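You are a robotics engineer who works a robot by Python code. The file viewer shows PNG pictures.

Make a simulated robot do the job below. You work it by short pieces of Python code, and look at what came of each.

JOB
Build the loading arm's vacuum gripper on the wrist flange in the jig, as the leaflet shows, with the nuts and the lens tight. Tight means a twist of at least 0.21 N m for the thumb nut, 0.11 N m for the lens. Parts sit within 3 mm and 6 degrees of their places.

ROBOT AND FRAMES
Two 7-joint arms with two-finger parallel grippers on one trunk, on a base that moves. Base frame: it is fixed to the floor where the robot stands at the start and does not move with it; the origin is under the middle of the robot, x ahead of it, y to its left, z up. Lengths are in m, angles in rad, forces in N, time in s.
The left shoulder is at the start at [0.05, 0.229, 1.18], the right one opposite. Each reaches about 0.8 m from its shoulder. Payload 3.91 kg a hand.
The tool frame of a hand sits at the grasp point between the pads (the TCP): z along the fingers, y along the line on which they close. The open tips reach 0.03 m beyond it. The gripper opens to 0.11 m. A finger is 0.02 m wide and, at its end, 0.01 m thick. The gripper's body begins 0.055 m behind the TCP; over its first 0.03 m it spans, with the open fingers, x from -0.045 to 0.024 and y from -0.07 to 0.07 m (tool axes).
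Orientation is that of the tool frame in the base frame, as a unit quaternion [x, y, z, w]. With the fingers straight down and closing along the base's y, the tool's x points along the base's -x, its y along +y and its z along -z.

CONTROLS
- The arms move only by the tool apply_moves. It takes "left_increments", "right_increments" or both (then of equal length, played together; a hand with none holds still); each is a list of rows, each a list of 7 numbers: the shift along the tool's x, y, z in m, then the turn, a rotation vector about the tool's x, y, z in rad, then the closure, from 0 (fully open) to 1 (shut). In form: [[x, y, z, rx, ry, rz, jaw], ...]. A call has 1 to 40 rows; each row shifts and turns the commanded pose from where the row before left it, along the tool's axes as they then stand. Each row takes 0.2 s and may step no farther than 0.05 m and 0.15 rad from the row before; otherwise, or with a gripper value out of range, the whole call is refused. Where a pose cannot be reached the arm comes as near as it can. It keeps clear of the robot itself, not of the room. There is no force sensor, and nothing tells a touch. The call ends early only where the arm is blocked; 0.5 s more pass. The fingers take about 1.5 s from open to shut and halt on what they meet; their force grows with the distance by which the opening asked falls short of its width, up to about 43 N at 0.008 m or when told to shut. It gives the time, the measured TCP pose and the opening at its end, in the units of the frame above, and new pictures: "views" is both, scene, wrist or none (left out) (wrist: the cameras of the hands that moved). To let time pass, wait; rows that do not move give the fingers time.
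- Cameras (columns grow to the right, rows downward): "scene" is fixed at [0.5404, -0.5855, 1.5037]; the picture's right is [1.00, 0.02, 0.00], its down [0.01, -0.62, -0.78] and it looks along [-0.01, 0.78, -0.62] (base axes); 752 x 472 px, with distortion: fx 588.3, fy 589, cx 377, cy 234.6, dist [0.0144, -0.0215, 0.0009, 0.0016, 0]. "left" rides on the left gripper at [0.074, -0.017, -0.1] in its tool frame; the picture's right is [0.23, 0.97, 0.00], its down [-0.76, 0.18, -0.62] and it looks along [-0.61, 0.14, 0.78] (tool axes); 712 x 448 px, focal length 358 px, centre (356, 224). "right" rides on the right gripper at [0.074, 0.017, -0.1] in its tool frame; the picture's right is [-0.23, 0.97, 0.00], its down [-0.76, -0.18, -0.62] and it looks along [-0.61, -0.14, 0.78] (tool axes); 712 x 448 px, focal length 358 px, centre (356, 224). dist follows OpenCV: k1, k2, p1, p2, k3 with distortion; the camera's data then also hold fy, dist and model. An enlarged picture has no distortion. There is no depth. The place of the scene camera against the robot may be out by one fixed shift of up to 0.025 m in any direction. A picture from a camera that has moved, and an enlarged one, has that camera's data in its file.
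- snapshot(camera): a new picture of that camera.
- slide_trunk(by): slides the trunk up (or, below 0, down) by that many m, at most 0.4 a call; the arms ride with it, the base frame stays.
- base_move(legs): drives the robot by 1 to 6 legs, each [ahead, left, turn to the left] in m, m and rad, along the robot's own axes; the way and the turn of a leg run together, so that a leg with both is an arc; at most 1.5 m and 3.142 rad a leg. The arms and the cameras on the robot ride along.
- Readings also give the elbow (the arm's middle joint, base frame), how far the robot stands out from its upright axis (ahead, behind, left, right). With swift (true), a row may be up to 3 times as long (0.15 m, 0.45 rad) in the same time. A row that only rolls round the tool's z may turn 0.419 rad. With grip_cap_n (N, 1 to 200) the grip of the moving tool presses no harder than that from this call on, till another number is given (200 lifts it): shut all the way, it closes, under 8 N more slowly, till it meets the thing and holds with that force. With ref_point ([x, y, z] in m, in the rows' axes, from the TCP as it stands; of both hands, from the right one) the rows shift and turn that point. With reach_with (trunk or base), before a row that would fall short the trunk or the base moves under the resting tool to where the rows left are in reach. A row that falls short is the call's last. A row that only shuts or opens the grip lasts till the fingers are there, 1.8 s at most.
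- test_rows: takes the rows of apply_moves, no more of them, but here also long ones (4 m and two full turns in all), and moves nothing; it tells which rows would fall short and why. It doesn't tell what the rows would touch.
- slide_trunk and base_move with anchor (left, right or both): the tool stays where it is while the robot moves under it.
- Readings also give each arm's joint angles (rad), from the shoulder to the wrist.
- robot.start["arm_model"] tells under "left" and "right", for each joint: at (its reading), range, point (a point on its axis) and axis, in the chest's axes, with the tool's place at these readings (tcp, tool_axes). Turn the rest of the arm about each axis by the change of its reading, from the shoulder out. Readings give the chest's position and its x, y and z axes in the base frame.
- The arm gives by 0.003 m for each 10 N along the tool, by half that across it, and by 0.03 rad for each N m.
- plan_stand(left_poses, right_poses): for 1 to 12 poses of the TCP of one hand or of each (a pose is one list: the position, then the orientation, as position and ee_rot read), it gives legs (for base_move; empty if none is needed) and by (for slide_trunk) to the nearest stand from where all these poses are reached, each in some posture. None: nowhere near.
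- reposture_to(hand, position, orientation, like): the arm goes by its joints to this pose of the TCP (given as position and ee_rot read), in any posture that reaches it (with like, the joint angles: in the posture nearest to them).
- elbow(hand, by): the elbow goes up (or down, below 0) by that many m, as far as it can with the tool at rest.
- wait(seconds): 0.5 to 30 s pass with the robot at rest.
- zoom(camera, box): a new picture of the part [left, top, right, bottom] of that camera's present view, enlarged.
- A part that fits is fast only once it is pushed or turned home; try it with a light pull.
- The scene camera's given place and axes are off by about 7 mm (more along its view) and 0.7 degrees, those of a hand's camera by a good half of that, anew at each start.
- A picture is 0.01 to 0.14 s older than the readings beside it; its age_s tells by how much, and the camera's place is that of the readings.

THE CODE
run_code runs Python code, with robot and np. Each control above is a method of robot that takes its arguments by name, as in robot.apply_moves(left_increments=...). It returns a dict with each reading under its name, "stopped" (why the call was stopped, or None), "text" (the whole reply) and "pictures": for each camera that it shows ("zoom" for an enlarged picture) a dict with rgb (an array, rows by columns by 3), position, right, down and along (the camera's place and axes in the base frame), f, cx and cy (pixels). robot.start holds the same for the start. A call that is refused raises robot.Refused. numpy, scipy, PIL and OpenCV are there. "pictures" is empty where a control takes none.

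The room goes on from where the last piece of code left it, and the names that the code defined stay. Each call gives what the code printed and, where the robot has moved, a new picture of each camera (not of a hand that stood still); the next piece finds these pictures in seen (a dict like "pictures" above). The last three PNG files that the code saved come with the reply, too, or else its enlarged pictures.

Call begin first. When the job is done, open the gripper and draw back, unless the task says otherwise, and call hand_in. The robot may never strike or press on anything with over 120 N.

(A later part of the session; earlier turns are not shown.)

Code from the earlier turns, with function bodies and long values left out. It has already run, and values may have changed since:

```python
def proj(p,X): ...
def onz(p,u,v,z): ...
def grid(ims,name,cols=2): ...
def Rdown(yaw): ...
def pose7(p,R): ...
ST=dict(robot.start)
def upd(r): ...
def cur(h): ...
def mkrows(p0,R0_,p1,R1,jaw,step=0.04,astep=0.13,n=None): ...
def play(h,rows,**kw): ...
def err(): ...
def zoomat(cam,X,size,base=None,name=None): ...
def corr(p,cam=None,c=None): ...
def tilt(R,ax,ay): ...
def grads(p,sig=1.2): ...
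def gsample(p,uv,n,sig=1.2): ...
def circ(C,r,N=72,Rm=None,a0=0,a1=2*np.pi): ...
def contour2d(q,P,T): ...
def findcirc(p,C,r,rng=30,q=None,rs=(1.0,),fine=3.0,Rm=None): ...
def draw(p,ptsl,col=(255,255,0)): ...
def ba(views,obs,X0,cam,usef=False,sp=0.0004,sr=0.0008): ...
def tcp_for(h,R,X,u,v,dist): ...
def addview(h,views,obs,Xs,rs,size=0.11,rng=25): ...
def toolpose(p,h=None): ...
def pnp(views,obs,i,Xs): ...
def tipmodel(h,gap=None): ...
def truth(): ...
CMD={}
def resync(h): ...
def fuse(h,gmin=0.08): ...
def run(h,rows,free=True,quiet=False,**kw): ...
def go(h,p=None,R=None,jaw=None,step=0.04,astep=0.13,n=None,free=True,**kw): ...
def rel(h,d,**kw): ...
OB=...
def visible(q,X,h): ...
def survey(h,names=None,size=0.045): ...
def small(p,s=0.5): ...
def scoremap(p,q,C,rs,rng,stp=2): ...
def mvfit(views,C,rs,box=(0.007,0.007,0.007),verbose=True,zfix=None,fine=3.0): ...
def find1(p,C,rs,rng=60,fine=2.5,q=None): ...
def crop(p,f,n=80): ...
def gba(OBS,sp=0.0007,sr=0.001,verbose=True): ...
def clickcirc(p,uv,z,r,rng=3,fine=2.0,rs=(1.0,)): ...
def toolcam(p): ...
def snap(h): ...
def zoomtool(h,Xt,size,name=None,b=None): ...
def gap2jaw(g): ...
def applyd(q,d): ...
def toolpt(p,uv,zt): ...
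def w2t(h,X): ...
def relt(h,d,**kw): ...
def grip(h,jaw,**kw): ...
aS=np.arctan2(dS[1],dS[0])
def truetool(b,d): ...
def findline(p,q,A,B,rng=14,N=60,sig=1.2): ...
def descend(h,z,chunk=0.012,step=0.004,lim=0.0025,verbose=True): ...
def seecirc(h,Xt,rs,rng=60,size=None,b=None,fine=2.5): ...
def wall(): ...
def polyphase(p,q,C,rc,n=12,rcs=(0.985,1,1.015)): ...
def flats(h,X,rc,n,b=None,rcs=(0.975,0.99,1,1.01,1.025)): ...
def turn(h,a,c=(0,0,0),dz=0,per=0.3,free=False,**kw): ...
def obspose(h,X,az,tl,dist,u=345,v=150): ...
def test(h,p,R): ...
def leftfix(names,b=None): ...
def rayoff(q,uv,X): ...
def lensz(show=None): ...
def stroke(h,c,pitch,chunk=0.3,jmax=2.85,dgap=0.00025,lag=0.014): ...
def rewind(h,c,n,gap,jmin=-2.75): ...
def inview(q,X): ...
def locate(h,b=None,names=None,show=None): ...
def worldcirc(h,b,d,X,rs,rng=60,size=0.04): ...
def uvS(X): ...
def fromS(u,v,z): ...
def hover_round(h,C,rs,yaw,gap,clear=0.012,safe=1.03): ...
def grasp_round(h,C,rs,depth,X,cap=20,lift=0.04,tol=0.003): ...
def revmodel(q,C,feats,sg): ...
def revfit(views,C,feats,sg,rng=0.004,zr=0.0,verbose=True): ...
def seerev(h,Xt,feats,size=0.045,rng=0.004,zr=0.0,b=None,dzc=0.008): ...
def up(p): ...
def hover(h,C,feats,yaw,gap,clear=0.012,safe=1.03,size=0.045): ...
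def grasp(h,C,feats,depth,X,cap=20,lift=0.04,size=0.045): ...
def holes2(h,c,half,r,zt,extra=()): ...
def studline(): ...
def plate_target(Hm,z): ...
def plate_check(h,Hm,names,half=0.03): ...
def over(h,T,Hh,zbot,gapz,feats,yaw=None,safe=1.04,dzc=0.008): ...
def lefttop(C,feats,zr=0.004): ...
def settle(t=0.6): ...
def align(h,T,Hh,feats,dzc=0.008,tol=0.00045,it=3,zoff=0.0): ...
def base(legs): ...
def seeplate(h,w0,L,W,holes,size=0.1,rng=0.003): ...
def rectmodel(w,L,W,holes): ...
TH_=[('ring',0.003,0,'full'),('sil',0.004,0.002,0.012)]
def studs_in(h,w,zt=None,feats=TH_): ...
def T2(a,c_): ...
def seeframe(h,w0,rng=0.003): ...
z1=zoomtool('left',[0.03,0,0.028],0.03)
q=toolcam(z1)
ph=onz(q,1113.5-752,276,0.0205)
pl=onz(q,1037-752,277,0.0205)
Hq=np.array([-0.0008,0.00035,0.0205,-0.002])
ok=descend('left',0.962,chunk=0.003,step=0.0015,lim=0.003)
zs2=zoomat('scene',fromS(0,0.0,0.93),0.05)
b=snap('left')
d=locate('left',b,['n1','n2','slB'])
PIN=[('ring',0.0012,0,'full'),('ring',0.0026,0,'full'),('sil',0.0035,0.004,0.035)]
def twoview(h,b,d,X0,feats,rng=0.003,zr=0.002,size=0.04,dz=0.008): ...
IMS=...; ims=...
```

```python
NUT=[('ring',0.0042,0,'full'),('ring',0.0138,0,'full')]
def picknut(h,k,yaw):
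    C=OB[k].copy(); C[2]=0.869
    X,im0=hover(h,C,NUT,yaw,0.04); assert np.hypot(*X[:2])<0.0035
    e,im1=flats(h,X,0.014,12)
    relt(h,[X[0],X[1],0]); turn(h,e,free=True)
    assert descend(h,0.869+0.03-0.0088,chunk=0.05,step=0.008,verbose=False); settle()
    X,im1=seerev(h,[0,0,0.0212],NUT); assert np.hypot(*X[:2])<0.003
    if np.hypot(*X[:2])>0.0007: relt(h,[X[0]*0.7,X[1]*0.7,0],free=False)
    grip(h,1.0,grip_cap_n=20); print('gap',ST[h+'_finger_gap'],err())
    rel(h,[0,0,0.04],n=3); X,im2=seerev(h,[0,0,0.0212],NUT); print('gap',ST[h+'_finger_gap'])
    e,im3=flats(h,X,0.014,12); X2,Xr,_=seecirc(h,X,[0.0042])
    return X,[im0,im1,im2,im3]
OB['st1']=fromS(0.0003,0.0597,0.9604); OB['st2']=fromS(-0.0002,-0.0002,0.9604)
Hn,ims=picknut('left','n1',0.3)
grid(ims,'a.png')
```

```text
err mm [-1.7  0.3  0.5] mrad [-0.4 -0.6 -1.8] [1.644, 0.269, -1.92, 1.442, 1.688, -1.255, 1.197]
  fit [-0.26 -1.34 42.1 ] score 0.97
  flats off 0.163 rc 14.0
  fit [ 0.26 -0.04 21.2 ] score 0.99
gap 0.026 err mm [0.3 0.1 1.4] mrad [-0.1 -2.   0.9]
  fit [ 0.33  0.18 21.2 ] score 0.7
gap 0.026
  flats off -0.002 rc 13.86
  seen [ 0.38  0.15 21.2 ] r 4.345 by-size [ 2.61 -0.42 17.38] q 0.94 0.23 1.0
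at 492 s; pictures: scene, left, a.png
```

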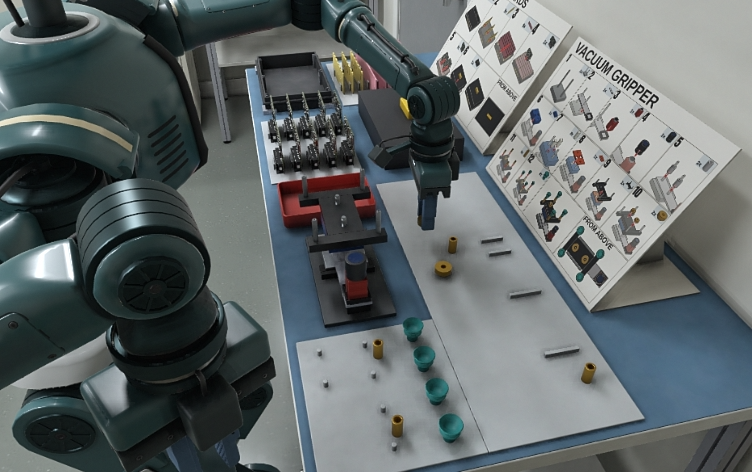

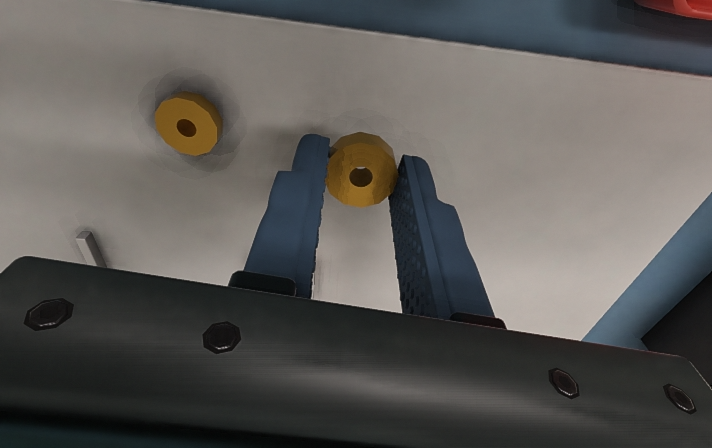

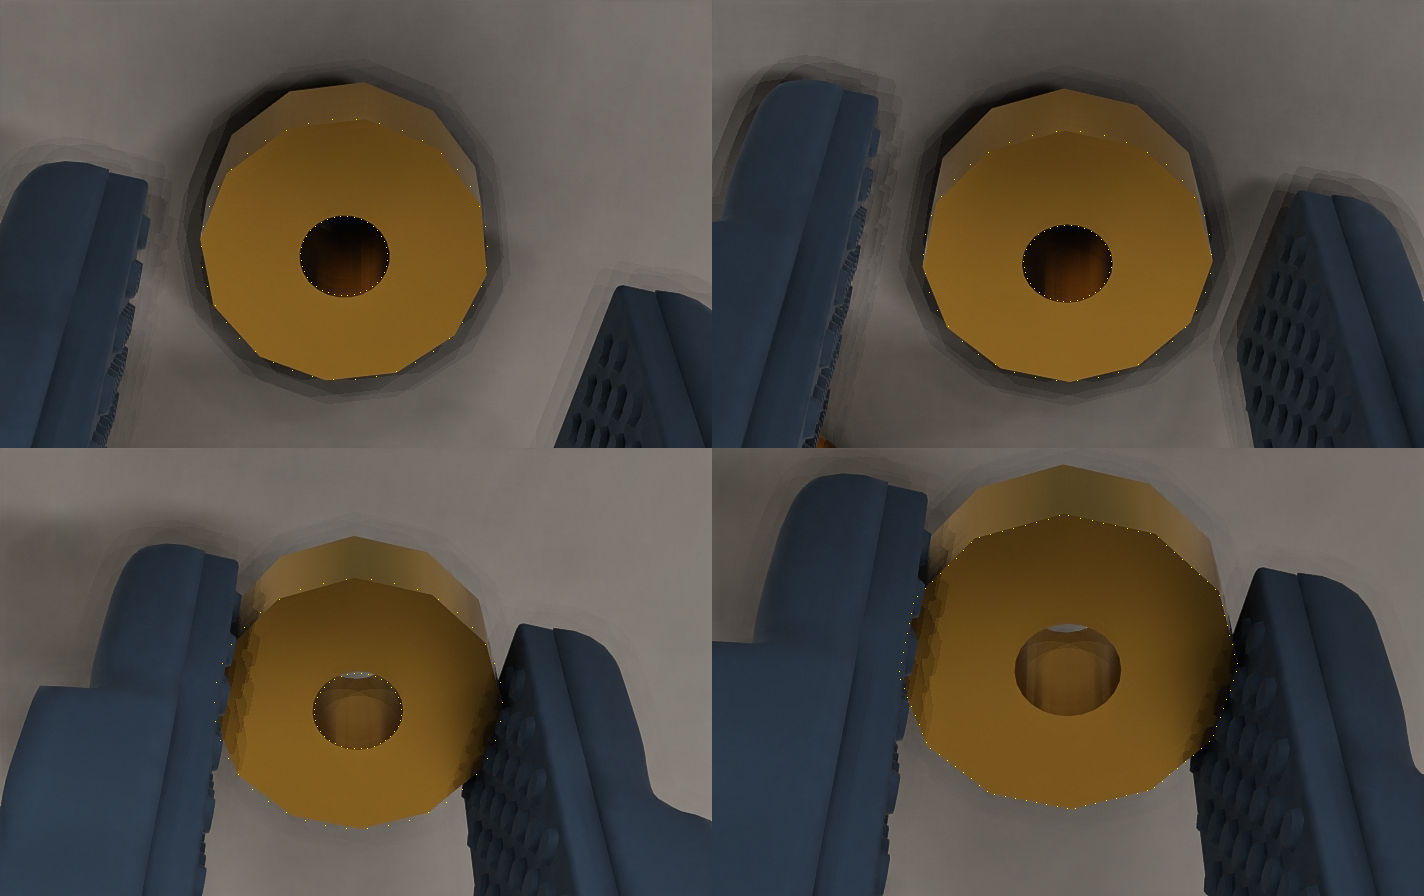

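```python
NUT=[('ring',0.00435,0,'full'),('ring',0.0138,0,'full')]
TH2=[('ring',0.003,0,'full'),('sil',0.004,0.002,0.015)]
Hn=np.array([0.0002,0.00017,0.0215])
X,im=over('left',OB['st1'],Hn,0.0355,0.036,TH2,yaw=1.25,safe=1.045); print(ST['left_joint angles'])
e,im=align('left',OB['st1'],Hn,TH2)
descend('left',0.9604+0.0355+0.004,chunk=0.04,step=0.008); settle()
zs2=zoomat('scene',OB['st1'],0.05); S=corr(zs2)
def nutscene(T,zg,show=True):
    z=zoomat('scene',T,0.05); S=corr(z); C=np.array([T[0],T[1],zg])
    X,ims=revfit([(z,S)],C,NUT,-1,rng=0.0024,verbose=False); u,v=proj(S,X); P=rayoff(S,(u,v),T)
    print('  scene: nut top z %.2f lateral x %.2f'%(P[2]*1e3,(P-T)[0]*1e3)); return P,ims[0]
P_,im2=nutscene(OB['st1'],cur('left')[0][2]-0.0215); print(CMD['left'][0][2]-0.0215,err())
z1=zoomtool('left',[0,0,0.03],0.03)
grid([im,im2,z1],'a.png')
```

```text
err mm [1.2 1.3 1.3] mrad [ 1.5  1.1 -2.7] gap 0.026
  fit [ 1.37  1.59 71.62] score 1.36
[2.023, 0.485, -1.881, 2.082, 1.885, -1.309, 2.492]
  fit [ 1.55  0.77 71.62] score 1.3
   offset [1.35 0.6 ] err mm [1.2 1.3 1.3] mrad [ 1.5  1.1 -2.7]
  fit [ 0.22  0.26 71.8 ] score 1.33
   offset [0.02 0.09] err mm [1.  1.1 2.2] mrad [ 1.3  1.  -2.4]
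[(0.9999, -0.5, 1.0, 1.1)]
  scene: nut top z 979.19 lateral x -1.10
0.9784000000000002 err mm [-0.5  1.   1.1] mrad [ 1.2  0.9 -2.2]
at 500 s; pictures: scene, left, a.png
```

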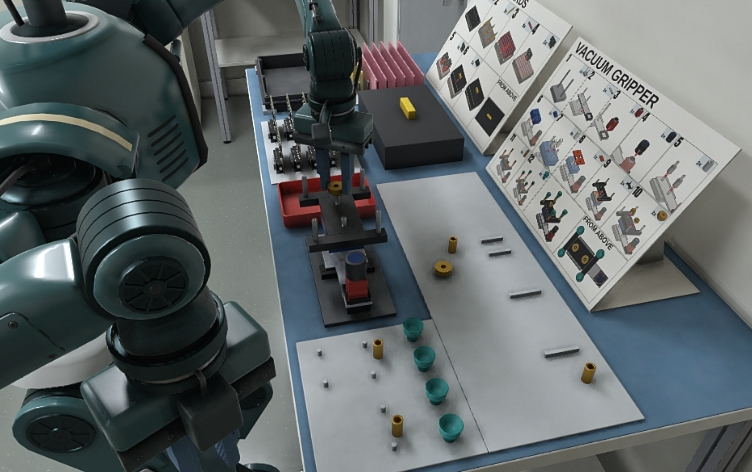

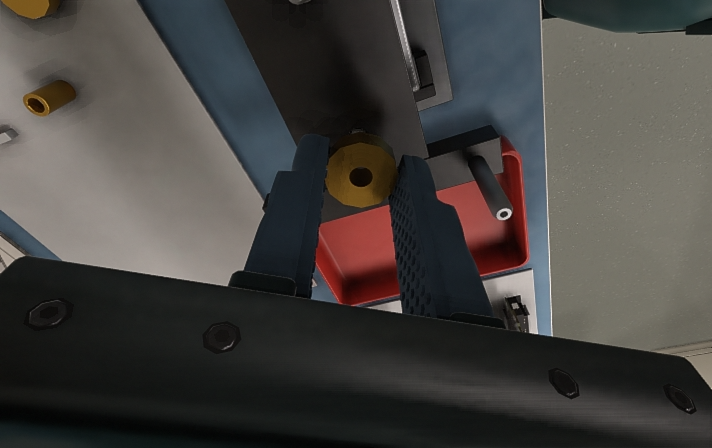

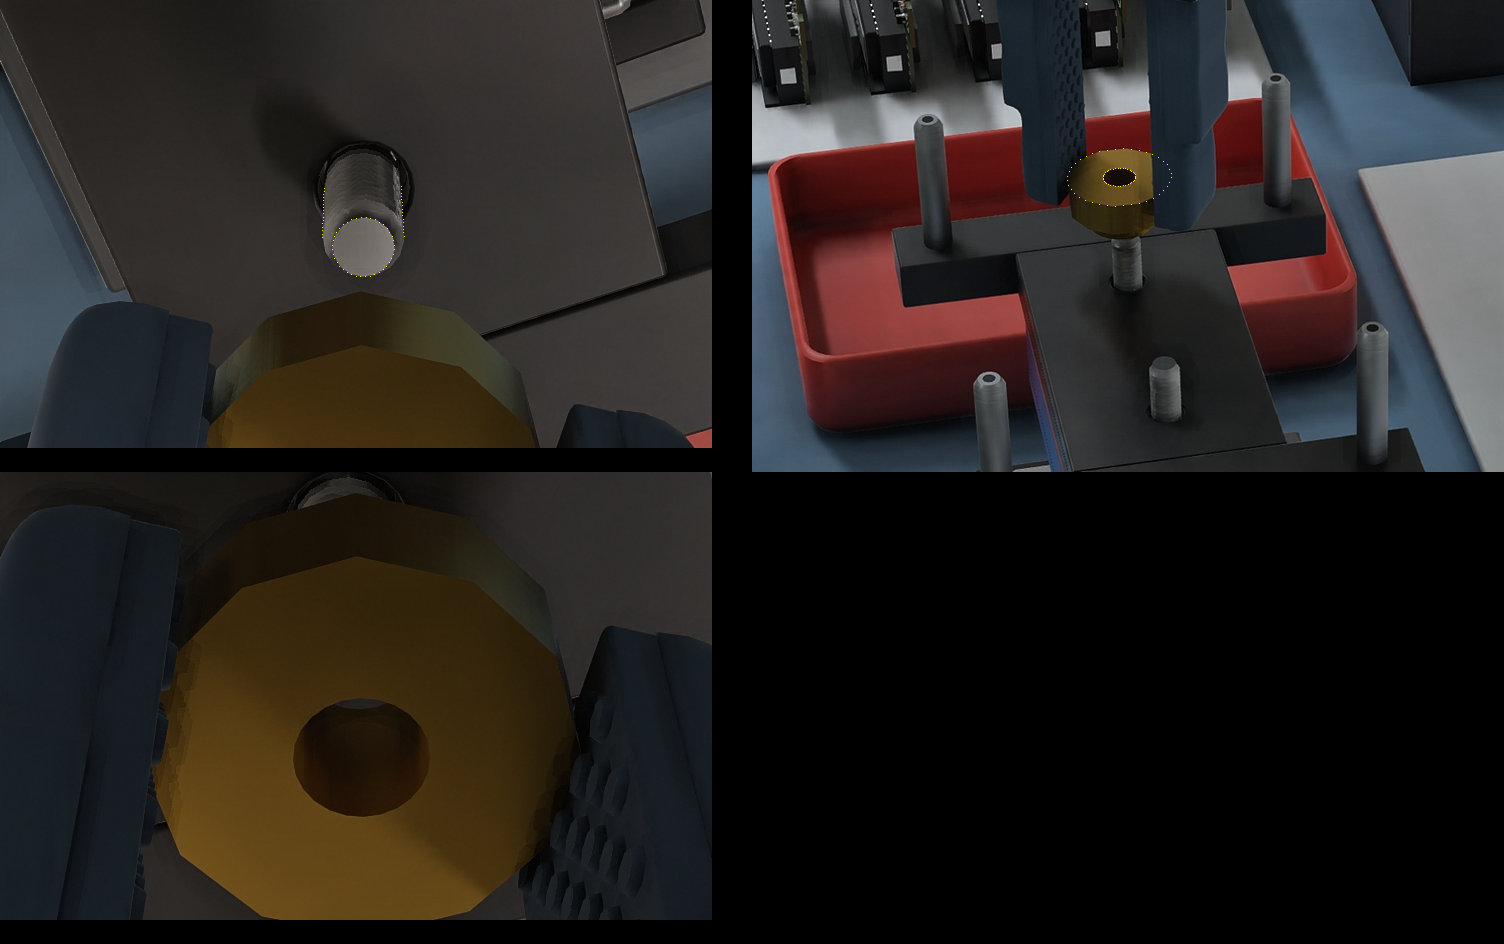

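```python
rel('left',[0.0009,0,0]); settle(); P_,im=nutscene(OB['st1'],cur('left')[0][2]-0.0215); print(err())
if abs((P_-OB['st1'])[0])>0.0004:
    rel('left',[-(P_-OB['st1'])[0]*0.7,0,0]); settle(); P_,im=nutscene(OB['st1'],cur('left')[0][2]-0.0215)
ims=[]
for i in range(8):
    rel('left',[0,0,-0.002],free=False); P_,im=nutscene(OB['st1'],cur('left')[0][2]-0.0215); lag=P_[2]+0.0215-CMD['left'][0][2]; print(round(CMD['left'][0][2],4),'lag',round(lag*1e3,1),err()); ims.append(im)
    if lag>0.0028: break
z1=zoomtool('left',[0,0,0.025],0.03)
grid([ims[-1],z1],'a.png')
```

```text
scene: nut top z 978.99 lateral x -0.08
err mm [-0.3  0.3  0.6] mrad [ 1.2  0.9 -2.2]
  scene: nut top z 977.46 lateral x -0.05
0.9979 lag 1.0 err mm [-0.3  0.7  1.5] mrad [ 1.1  0.8 -2.1]
  scene: nut top z 975.22 lateral x -0.10
0.9959 lag 0.8 err mm [-0.4  1.4  0.1] mrad [ 1.1  0.8 -2.1]
  scene: nut top z 972.99 lateral x -0.12
0.9939 lag 0.5 err mm [-0.9  0.5  0.8] mrad [ 2.7  2.  -2.1]
  scene: nut top z 970.89 lateral x -0.11
0.9919 lag 0.4 err mm [-0.3  0.3  0.6] mrad [ 1.1  0.8 -2.1]
  scene: nut top z 968.81 lateral x -0.13
0.9899 lag 0.4 err mm [ 0.5  0.5 -0.3] mrad [ 2.7  2.  -2.1]
  scene: nut top z 966.65 lateral x 0.47
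0.9879 lag 0.2 err mm [-0.5 -0.4  0.5] mrad [ 1.1  0.8 -2.1]
  scene: nut top z 963.64 lateral x -0.15
0.9859 lag -0.8 err mm [-1.1  0.8 -0.1] mrad [ 2.7  2.  -2.1]
  scene: nut top z 963.64 lateral x -0.15
0.9839 lag 1.2 err mm [-1.1  0.8  1.8] mrad [ 2.7  2.  -2.1]
at 505 s; pictures: scene, left, a.png
```

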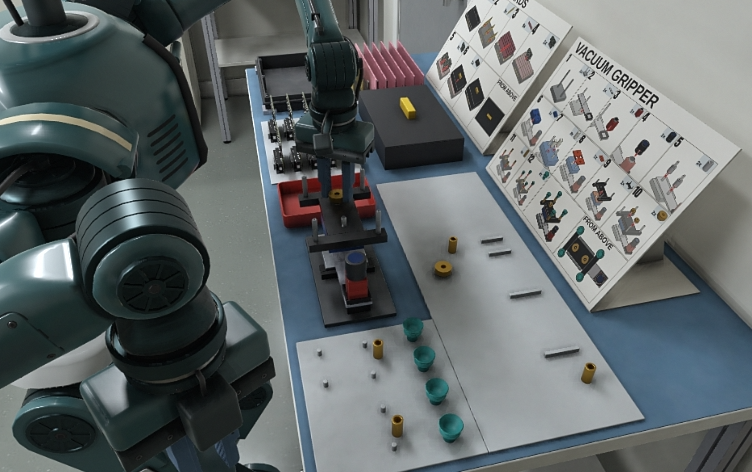

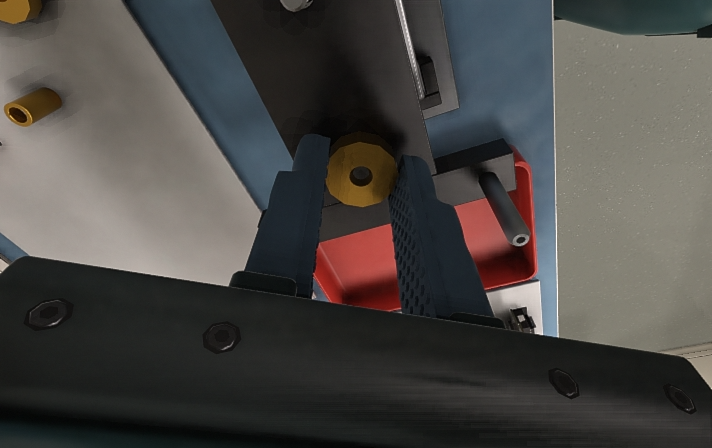

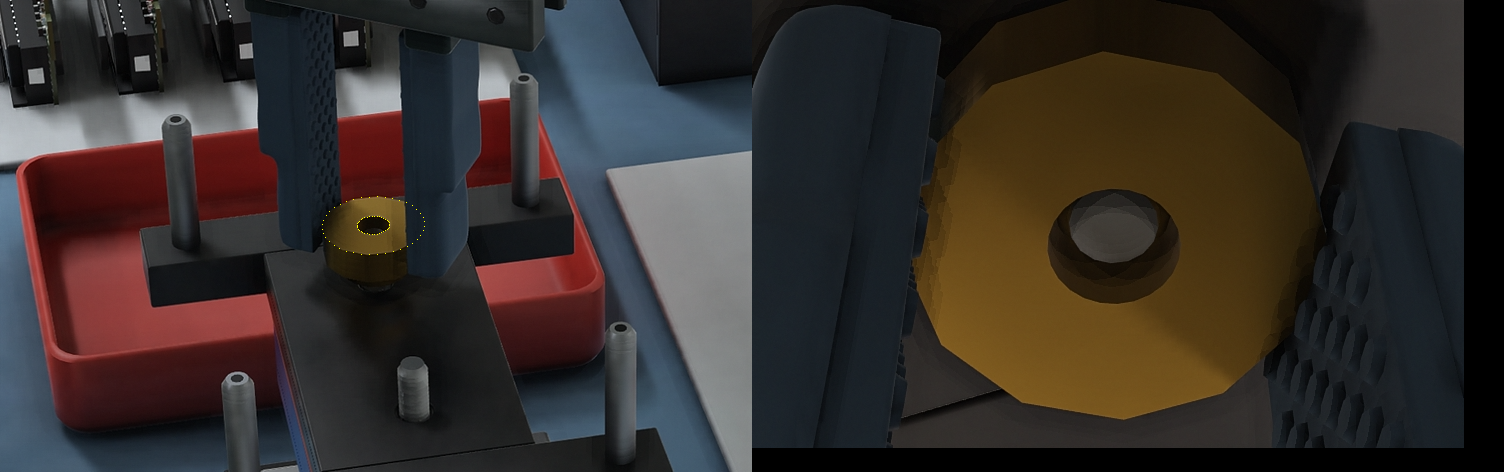

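```python
def nutstate(h,Xg):
    X,_=seerev(h,Xg,NUT,rng=0.003); z=zoomtool(h,X,0.036); ph,r,uv=polyphase(z,toolcam(z),X,0.01386,12,(1,))
    w=np.pi/6; e=(ph+w/2-np.pi/2+w/2)%w-w/2
    return X,e,draw(z,[uv])
def stroke(h,c,chunk=0.45,jmax=2.85,slip=0.035,Xg=None):
    import io,contextlib
    log=[]; a=0; sg=1 if h=='right' else -1
    with contextlib.redirect_stdout(io.StringIO()):
        X,e0,im=nutstate(h,Xg)
        hit=False
        while sg*ST[h+'_joint angles'][6]+chunk<jmax:
            turn(h,chunk,c=c,per=0.15); a+=chunk
            X,e,im=nutstate(h,X)
            log.append((round(a,2),round(float(e-e0),3),float((ST['err'][1][2]*1e3).round(0)),float((ST['err'][0][2]*1e3).round(1))))
            if abs(e-e0)>slip: hit=True; break
    print(log); return a,hit,im
grip('left',1.0,grip_cap_n=10); print(ST['left_finger_gap'])
a,hit,im=stroke('left',Hn,Xg=Hn); tot=a
P_,im2=nutscene(OB['st1'],0.9628)
grid([im,im2],'a.png')
```

```text
0.026
[(0.45, -0.1, 0.0, 0.3)]
  scene: nut top z 963.60 lateral x -0.24
at 507 s; pictures: scene, left, a.png
```

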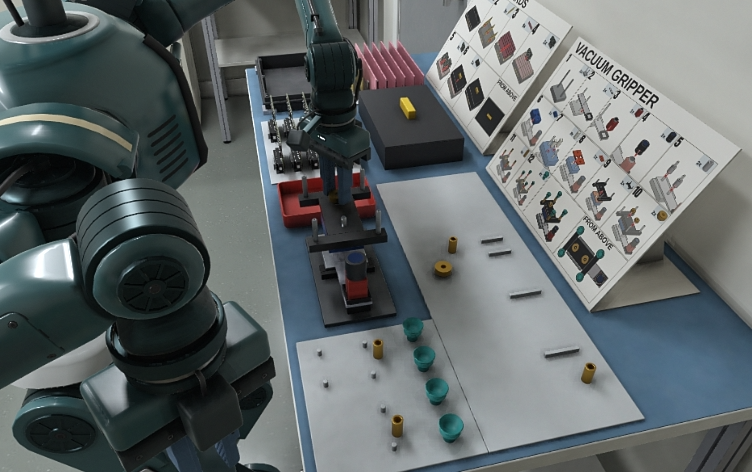

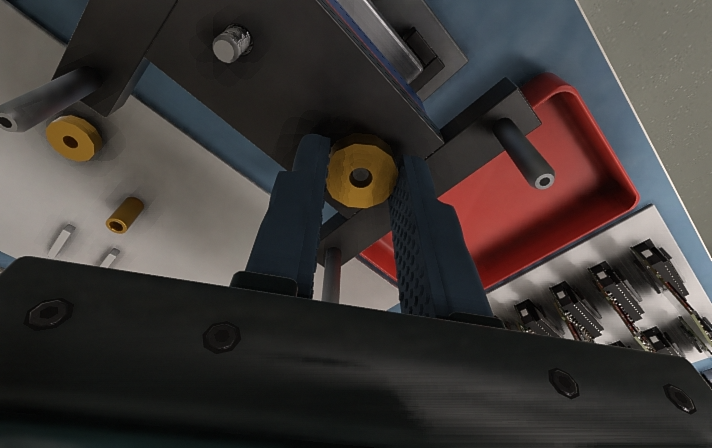

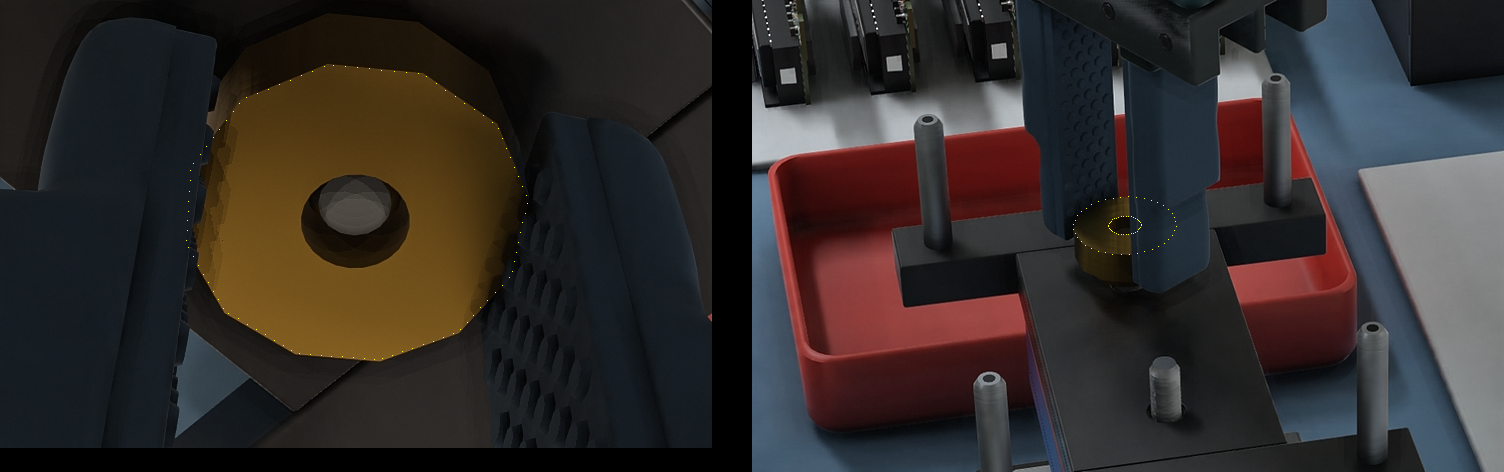

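```python
import io,contextlib
def wrapp(x,w=np.pi/6): return (x+w/2)%w-w/2
def stroke(h,c,Xg,chunk=0.24,jmax=2.85,frac=0.6,nmax=100):
    log=[]; a=0; sg=1 if h=='right' else -1; hit=False; adv=0
    with contextlib.redirect_stdout(io.StringIO()):
        X,e0,im=nutstate(h,Xg)
        while sg*ST[h+'_joint angles'][6]+chunk<jmax and len(log)<nmax:
            turn(h,chunk,c=c,per=0.12); a+=chunk
            X,e,im=nutstate(h,X); s=-wrapp(e-e0+0.12)+0.12; e0=e; adv+=chunk-s
            log.append((round(a,2),round(float(s),2),int((ST['err'][1][2]*1e3).round(0)),float((ST['err'][0][2]*1e3).round(1))))
            if s>frac*chunk: hit=True; break
    print(log,'nut in hand',(X*1e3).round(1),'advance',round(adv,2)); return adv,hit,im
grip('left',1.0,grip_cap_n=16); print(ST['left_finger_gap'])
a,hit,im=stroke('left',[0,0.00017],Hn); tot=0.35+a
P_,im2=nutscene(OB['st1'],0.9628)
grid([im,im2],'a.png')
```

```text
0.0255
[(0.24, -0.0, -2, 0.3), (0.48, 0.0, -2, 0.2), (0.72, 0.0, -1, 0.2), (0.96, 0.0, 3, 0.1), (1.2, 0.06, 0, 0.1), (1.44, 0.0, 0, -0.0), (1.68, 0.0, -2, -0.0), (1.92, -0.01, 1, -0.1), (2.16, 0.01, 1, -0.1), (2.4, -0.01, -1, -0.2), (2.64, -0.05, -1, -0.2), (2.88, 0.06, -2, 1.2), (3.12, -0.01, -2, 1.2), (3.36, -0.04, -5, 1.1), (3.6, 0.04, -5, 1.1), (3.84, -0.06, -3, 1.0), (4.08, 0.0, -7, 1.0), (4.32, 0.08, -3, 0.9), (4.56, -0.07, -3, 0.9), (4.8, 0.05, 1, 0.8)] nut in hand [-0.2  0.2 21.5] advance 4.75
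  scene: nut top z 962.59 lateral x -0.16
at 522 s; pictures: scene, left, a.png
```

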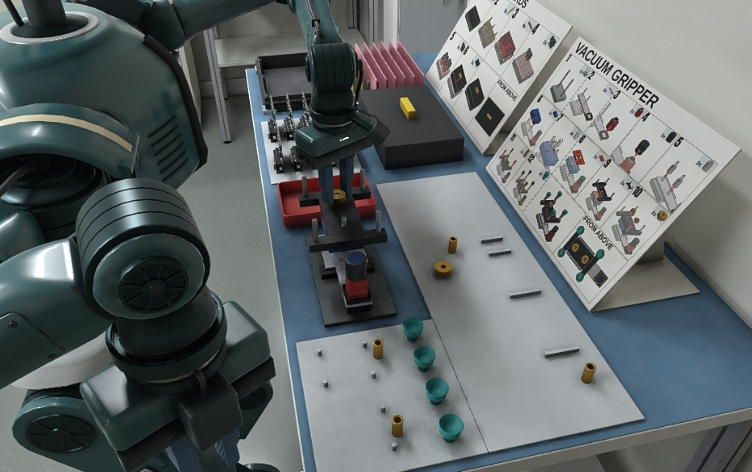

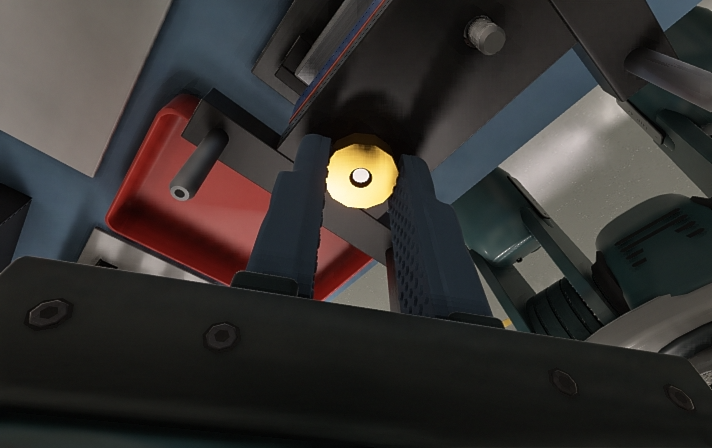

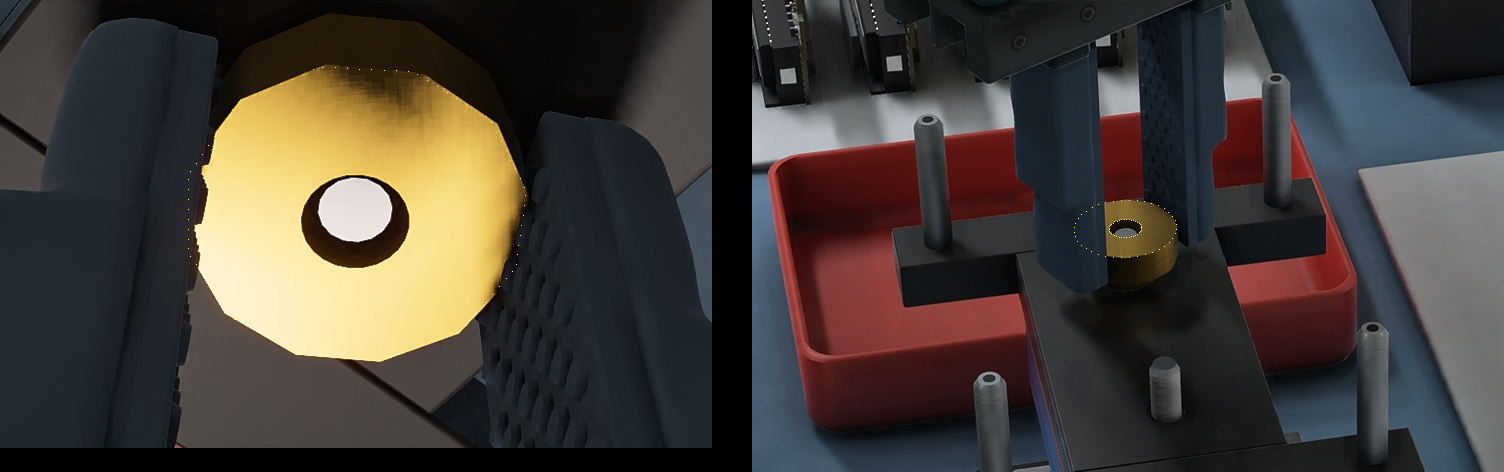

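```python
def regrip(h,T,ztop,cap,jmin=-2.72):
    sg=1 if h=='right' else -1
    grip(h,gap2jaw(0.037))
    with contextlib.redirect_stdout(io.StringIO()):
        X,e,_=nutstate(h,[0,0,0.0215])
    k=int((sg*ST[h+'_joint angles'][6]-jmin)/(np.pi/6)); turn(h,-k*np.pi/6+e,per=0.4,free=True); settle(0.5)
    P_,im=nutscene(T,ztop)
    zt=(cur(h)[0][2]+CMD[h][0][2])/2-P_[2]
    X,_=seerev(h,[0,0,zt],NUT,rng=0.003); assert np.hypot(*X[:2])<0.003
    d=np.array([X[0]*0.8,X[1]*0.8,zt-0.021]); 
    relt(h,d); grip(h,1.0,grip_cap_n=cap); print('  regrip shift',(d*1e3).round(1),'gap',ST[h+'_finger_gap'],err())
    return P_[2],im
zt=0.9626; ims=[]
for it in range(5):
    zt,im2=regrip('left',OB['st1'],zt-0.0005,14)
    a,hit,im=stroke('left',[0,0.00017],[0,0,0.021],chunk=0.24); tot+=a; ims+=[small(im,.5),small(im2,.5)]
    if hit: break
print(tot); P_,im2=nutscene(OB['st1'],zt-0.0005)
grid(ims+[small(im2,.5)],'a.png',4)
```

```text
scene: nut top z 962.61 lateral x -0.16
  fit [-0.32  0.66 21.43] score 1.08
  regrip shift [-0.3  0.5  0.4] gap 0.0266 err mm [-0.5  0.1  0.4] mrad [-0.2  2.3 -0.7]
[(0.24, 0.01, 0, 0.4), (0.48, -0.06, 2, 0.3), (0.72, 0.0, -3, 0.3), (0.96, 0.0, -5, 0.2), (1.2, 0.0, -1, 0.2), (1.44, -0.02, -4, 0.0), (1.68, 0.02, -5, 0.0), (1.92, 0.0, -3, -0.1), (2.16, 0.0, -2, -0.1), (2.4, -0.01, -1, -0.2), (2.64, 0.01, -3, -0.2), (2.88, -0.01, -3, -0.3), (3.12, -0.01, -5, -0.3), (3.36, 0.01, -3, -0.4), (3.6, -0.01, -2, -0.4), (3.84, 0.06, -1, -0.4), (4.08, -0.0, -6, -0.5), (4.32, -0.01, -11, -0.4), (4.56, -0.0, -7, -0.3), (4.8, 0.0, -8, -0.4), (5.04, -0.01, -10, -0.4), (5.28, -0.0, -2, -0.4), (5.52, -0.04, -2, -0.4)] nut in hand [ 0.4  0.2 21. ] advance 5.6
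  scene: nut top z 961.47 lateral x -0.19
  fit [ 0.09  0.39 21.63] score 1.17
  regrip shift [0.1 0.3 0.6] gap 0.0275 err mm [ 0.4 -0.3 -0.2] mrad [ 6.1  5.2 -7.6]
[(0.24, -0.0, -4, -0.3), (0.48, 0.0, -5, -0.4), (0.72, 0.0, -2, -0.4), (0.96, 0.0, -10, -0.5), (1.2, 0.0, -10, -0.5), (1.44, 0.0, -8, -0.6), (1.68, 0.0, -7, -0.6), (1.92, 0.0, -5, -0.1), (2.16, 0.0, -8, -0.1), (2.4, 0.0, -3, -0.0), (2.64, 0.0, -7, -0.1), (2.88, 0.0, -11, -0.1), (3.12, -0.01, -11, -0.2), (3.36, 0.01, -8, -0.2), (3.6, 0.0, -10, -0.2), (3.84, -0.01, -13, -0.3), (4.08, 0.01, -11, -0.3), (4.32, 0.0, -11, -0.3), (4.56, 0.0, -9, -0.3), (4.8, 0.0, -8, -0.3), (5.04, 0.0, -7, -0.4)] nut in hand [ 0.4  0.1 21. ] advance 5.04
  scene: nut top z 960.53 lateral x -0.20
  fit [ 0.06  0.28 22.78] score 1.14
  regrip shift [0.  0.2 1.8] gap 0.0263 err mm [ 0.2 -1.1  0.1] mrad [-0.2  3.7 -7.3]
[(0.24, 0.01, -11, -0.0), (0.48, 0.26, -7, -0.0)] nut in hand [-0.5  0.3 21. ] advance 0.21
15.945000000000004
  scene: nut top z 960.09 lateral x 0.14
at 576 s; pictures: scene, left, a.png
```

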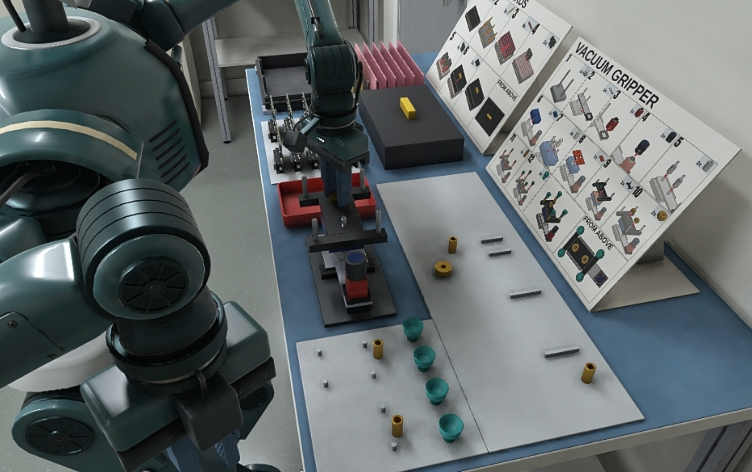

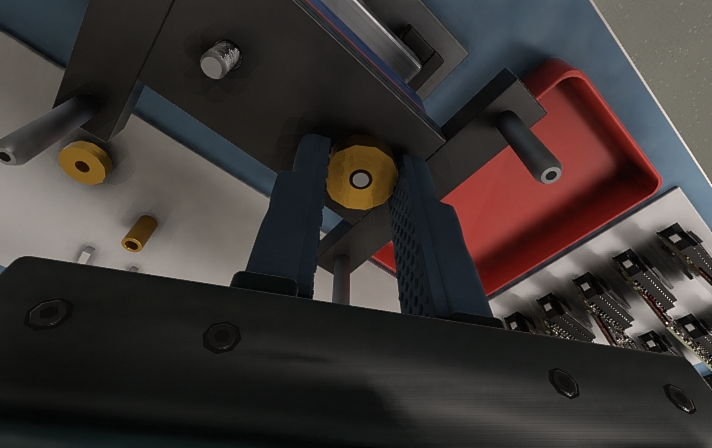

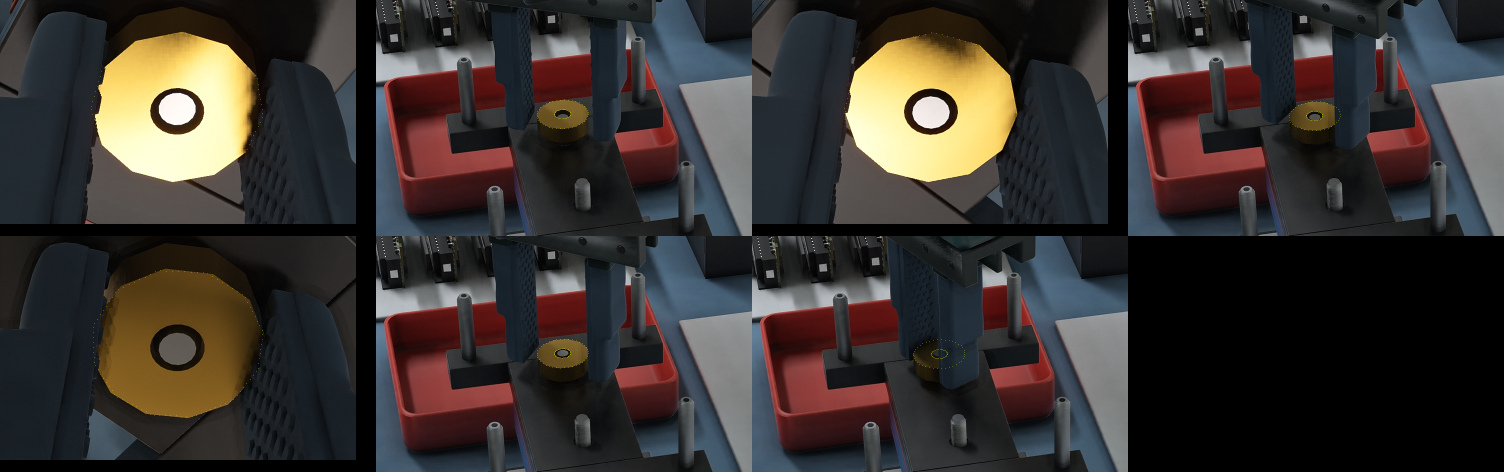

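```python
def nutstate(h,Xg):
    Xg=np.array(Xg,float); z=zoomtool(h,Xg,0.036); q=toolcam(z)
    f=find1(z,Xg,[0.00435],30,q=q); X=onz(q,*f['uv'],Xg[2]); best=[]
    if np.hypot(*(X-Xg)[:2])>0.0025: X=Xg
    for rc in (0.0137,0.01385,0.014,0.01415):
        for ph in np.arange(0,np.pi/6,0.005):
            a=ph+np.arange(13)*np.pi/6; Vx=np.c_[np.cos(a),np.sin(a),0*a]*rc
            t=np.linspace(0.04,0.96,12)[:,None,None]; P=(Vx[:-1]*(1-t)+Vx[1:]*t).reshape(-1,3); T=np.tile(Vx[1:]-Vx[:-1],(12,1)); T/=np.linalg.norm(T,axis=1)[:,None]
            m=abs(P[:,1])<0.0105; uv,nn=contour2d(q,P[m]+X,T[m]); best.append((np.sqrt(gsample(z,uv[None]-0.5,nn[None])).mean(),ph,rc,uv-0.5))
    k=max(best,key=lambda x:x[0]); w=np.pi/6; e=(k[1]+w/2-np.pi/2+w/2)%w-w/2
    return X,e,draw(z,[k[3],f['pts']])
X,e,im=nutstate('left',[0,0,0.021]); print(X,e)
ims=[small(im,.5)]
a,hit,im=stroke('left',[0,0.00017],[0,0,0.021],chunk=0.24); tot+=a+0.26; ims+=[small(im,.5)]; zt=0.9596
if not hit:
  for it in range(3):
    zt,im2=regrip('left',OB['st1'],zt-0.0005,14)
    a,hit,im=stroke('left',[0,0.00017],[0,0,0.021],chunk=0.24); tot+=a; ims+=[small(im,.5),small(im2,.5)]
    if hit: break
print(tot,hit); P_,im2=nutscene(OB['st1'],zt-0.0005)
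grid(ims+[small(im2,.5)],'a.png',4)
```

```text
[-0.00050403  0.00029213  0.021     ] -0.1117993877991495
[(0.24, 0.0, -11, -0.0), (0.48, 0.0, -11, -0.1), (0.72, 0.0, -10, 1.2), (0.96, 0.0, -8, 1.1), (1.2, 0.0, -10, 1.1), (1.44, 0.0, -10, 1.0), (1.68, 0.0, -9, 1.0), (1.92, 0.0, -11, 0.9), (2.16, 0.0, -9, 0.9), (2.4, 0.01, -11, 0.8), (2.64, 0.0, -12, 0.8), (2.88, 0.0, -14, 0.8), (3.12, 0.0, -14, 0.7), (3.36, 0.0, -10, -0.0), (3.6, 0.0, -10, -0.0), (3.84, 0.02, -11, -0.1), (4.08, -0.01, -10, -0.1), (4.32, -0.01, -11, -0.2), (4.56, 0.0, -11, -0.2), (4.8, 0.0, -11, -0.3)] nut in hand [-0.4  0.2 21. ] advance 4.79
  scene: nut top z 959.51 lateral x -0.22
  fit [-0.21  0.58 21.64] score 1.08
  regrip shift [-0.2  0.5  0.6] gap 0.0265 err mm [0.8 0.1 0.6] mrad [ 3.  -1.8 -7.8]
[(0.24, -0.01, -13, 0.6), (0.48, 0.0, -7, 0.6), (0.72, -0.0, -12, 0.5), (0.96, -0.01, -6, 0.5), (1.2, 0.0, -14, 0.5), (1.44, -0.01, -16, 0.4), (1.68, -0.04, -14, -0.6), (1.92, 0.0, -14, -0.7), (2.16, 0.0, -9, -0.7), (2.4, 0.0, -12, -0.8), (2.64, -0.01, -12, -0.7), (2.88, 0.0, -15, -0.8), (3.12, -0.0, -12, -0.6), (3.36, 0.0, -16, -0.6), (3.6, -0.0, -10, -0.6), (3.84, 0.0, -13, -0.6), (4.08, 0.0, -12, -0.6), (4.32, 0.0, -9, -0.5), (4.56, 0.01, -8, -0.5), (4.8, 0.0, -8, -0.3), (5.04, 0.02, -11, -0.3), (5.28, 0.02, -17, -0.2)] nut in hand [ 0.4  0.1 21. ] advance 5.32
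  scene: nut top z 958.53 lateral x -0.20
  fit [-0.92 -0.06 22.36] score 1.02
  regrip shift [-0.7 -0.   1.4] gap 0.0276 err mm [ 1.6 -0.1 -0.8] mrad [ 1.   0.8 -9.1]
[(0.24, 0.24, -12, -0.8)] nut in hand [ 0.5  0.3 21. ] advance 0.0
26.310000000000006 True
  scene: nut top z 958.69 lateral x -0.05
at 621 s; pictures: scene, left, a.png
```

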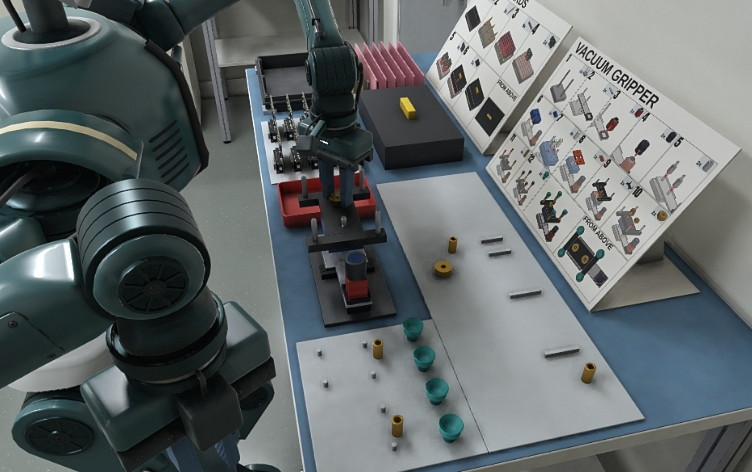

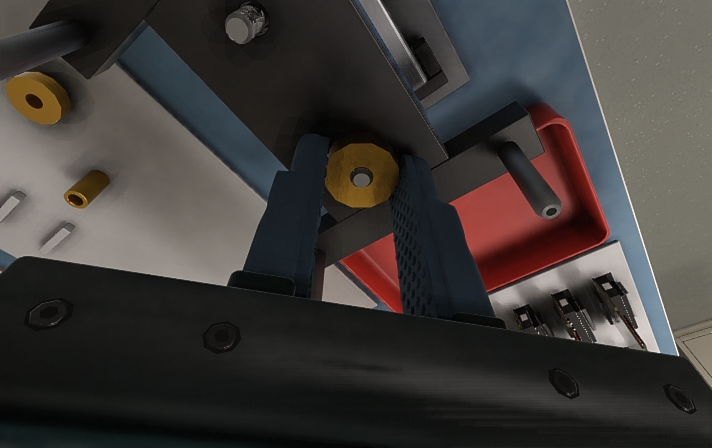

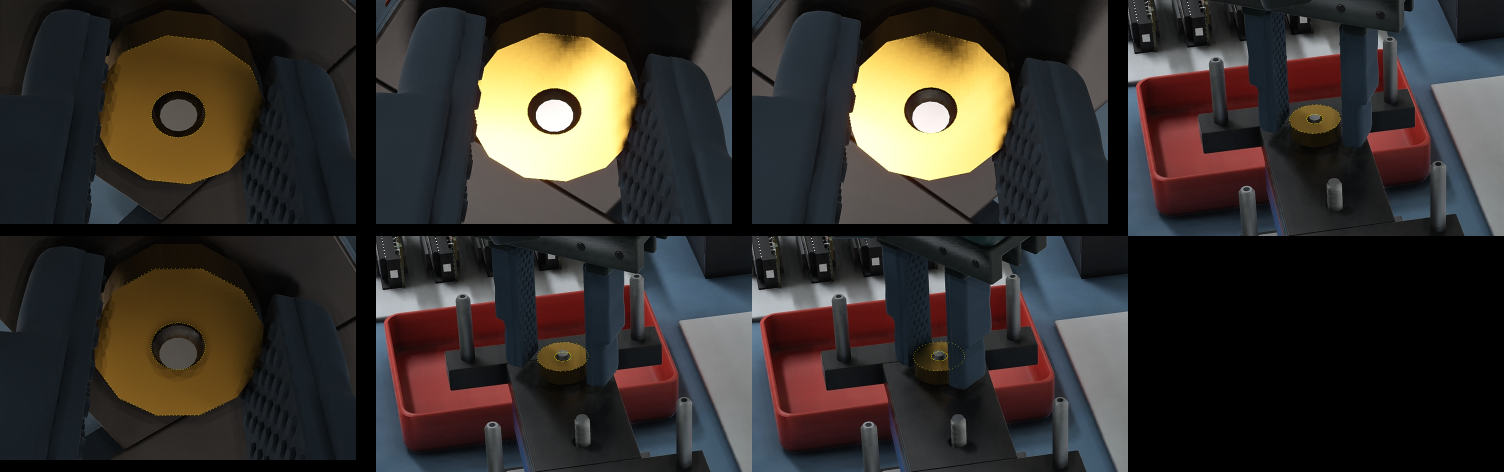

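```python
print('gap now',ST['left_finger_gap'])
def tighten(h,cap,n=10,da=0.015,ztool=0.021):
    sg=1 if h=='right' else -1
    grip(h,gap2jaw(0.037)); X,e,_=nutstate(h,[0,0,ztool]); turn(h,e-0.05,free=True); 
    if np.hypot(*X[:2])>0.0005: relt(h,[X[0]*0.8,X[1]*0.8,0])
    js=[]
    for i in range(4):
        turn(h,0.0125); js.append((sg*ST[h+'_joint angles'][6]-0.0125*(i-3),-ST['err'][1][2]))
    j0,y0=np.mean(js[1:],0)
    grip(h,1.0,grip_cap_n=cap); settle(0.6); X,e0,_=nutstate(h,[0,0,ztool]); print('gap',ST[h+'_finger_gap'],'centre',(X*1e3).round(1),'phase',round(e0,3))
    log=[]
    for k in range(n):
        turn(h,da); X,e,im=nutstate(h,X)
        log.append((round(da*(k+1),3),round((j0+da*(k+1)-sg*ST[h+'_joint angles'][6])*1e3),round((y0+ST['err'][1][2])*1e3),round(-wrapp(e-e0),3),ST[h+'_finger_gap']))
    print('turn, j7 lag, yaw lag, slip, gap'); [print(tuple(map(float,l))) for l in log]
    return im
im=tighten('left',20,n=12)
grid([im],'a.png',1)
```

```text
gap now 0.0263
gap 0.0269 centre [ 0.   0.4 21. ] phase -0.007
turn, j7 lag, yaw lag, slip, gap
(0.015, 6.0, 8.0, -0.0, 0.0269)
(0.03, 5.0, 3.0, 0.005, 0.0269)
(0.045, 6.0, 5.0, 0.015, 0.0269)
(0.06, 4.0, 5.0, 0.03, 0.0269)
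(0.075, 5.0, 4.0, 0.06, 0.027)
(0.09, 6.0, 6.0, 0.055, 0.0271)
(0.105, 10.0, 8.0, 0.07, 0.0269)
(0.12, 4.0, -1.0, 0.09, 0.0269)
(0.135, -5.0, -2.0, 0.12, 0.027)
(0.15, 3.0, 8.0, 0.125, 0.027)
(0.165, 4.0, 2.0, 0.12, 0.027)
(0.18, 7.0, 4.0, 0.14, 0.0269)
at 632 s; pictures: scene, left, a.png
```

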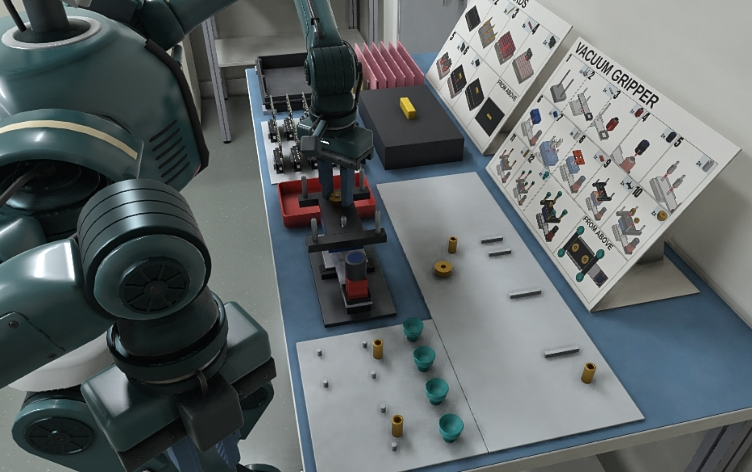

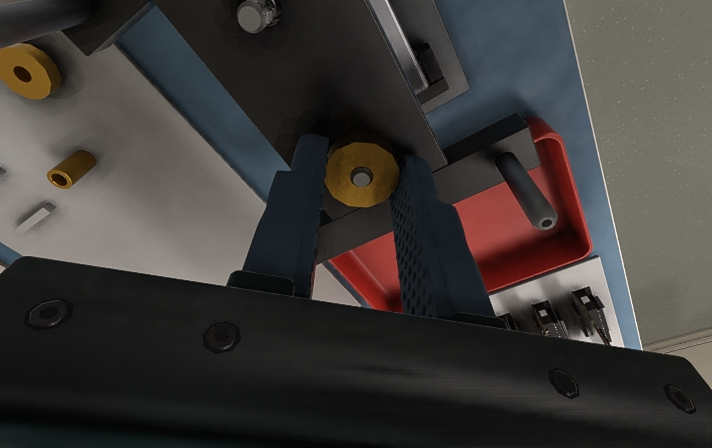

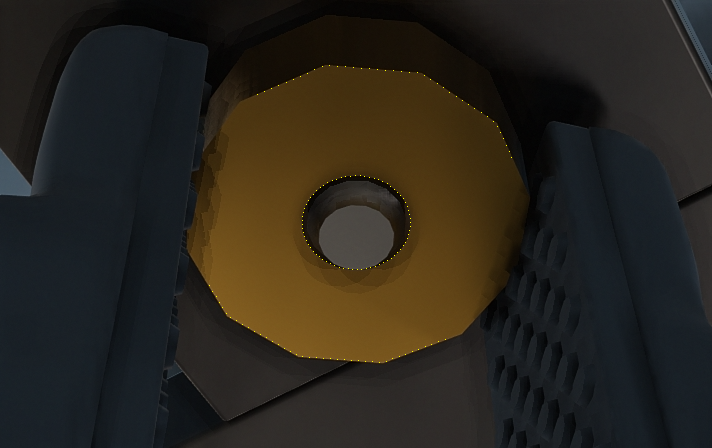

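```python
im=tighten('left',200,n=14)
print(ST['left_joint angles'],err())
grid([im],'a.png',1)
```

```text
gap 0.0269 centre [ 0.   0.4 21. ] phase -0.007
turn, j7 lag, yaw lag, slip, gap
(0.015, 10.0, 13.0, -0.0, 0.0269)
(0.03, 6.0, 4.0, -0.0, 0.0269)
(0.045, 9.0, 7.0, -0.0, 0.0269)
(0.06, 3.0, 1.0, -0.0, 0.0269)
(0.075, 7.0, 4.0, -0.0, 0.0269)
(0.09, 12.0, 9.0, -0.0, 0.0269)
(0.105, 9.0, 7.0, -0.01, 0.0269)
(0.12, 12.0, 9.0, -0.0, 0.0269)
(0.135, 10.0, 5.0, -0.01, 0.0269)
(0.15, 11.0, 8.0, -0.01, 0.0269)
(0.165, 10.0, 6.0, -0.0, 0.0269)
(0.18, 16.0, 11.0, -0.0, 0.0269)
(0.195, 9.0, 6.0, -0.0, 0.0269)
(0.21, 13.0, 8.0, -0.01, 0.0269)
[1.918, 0.464, -1.946, 2.098, 1.744, -1.239, 2.281] err mm [-0.  -0.1 -0.4] mrad [ 2.9 -1.3  0.5]
at 643 s; pictures: scene, a.png
```

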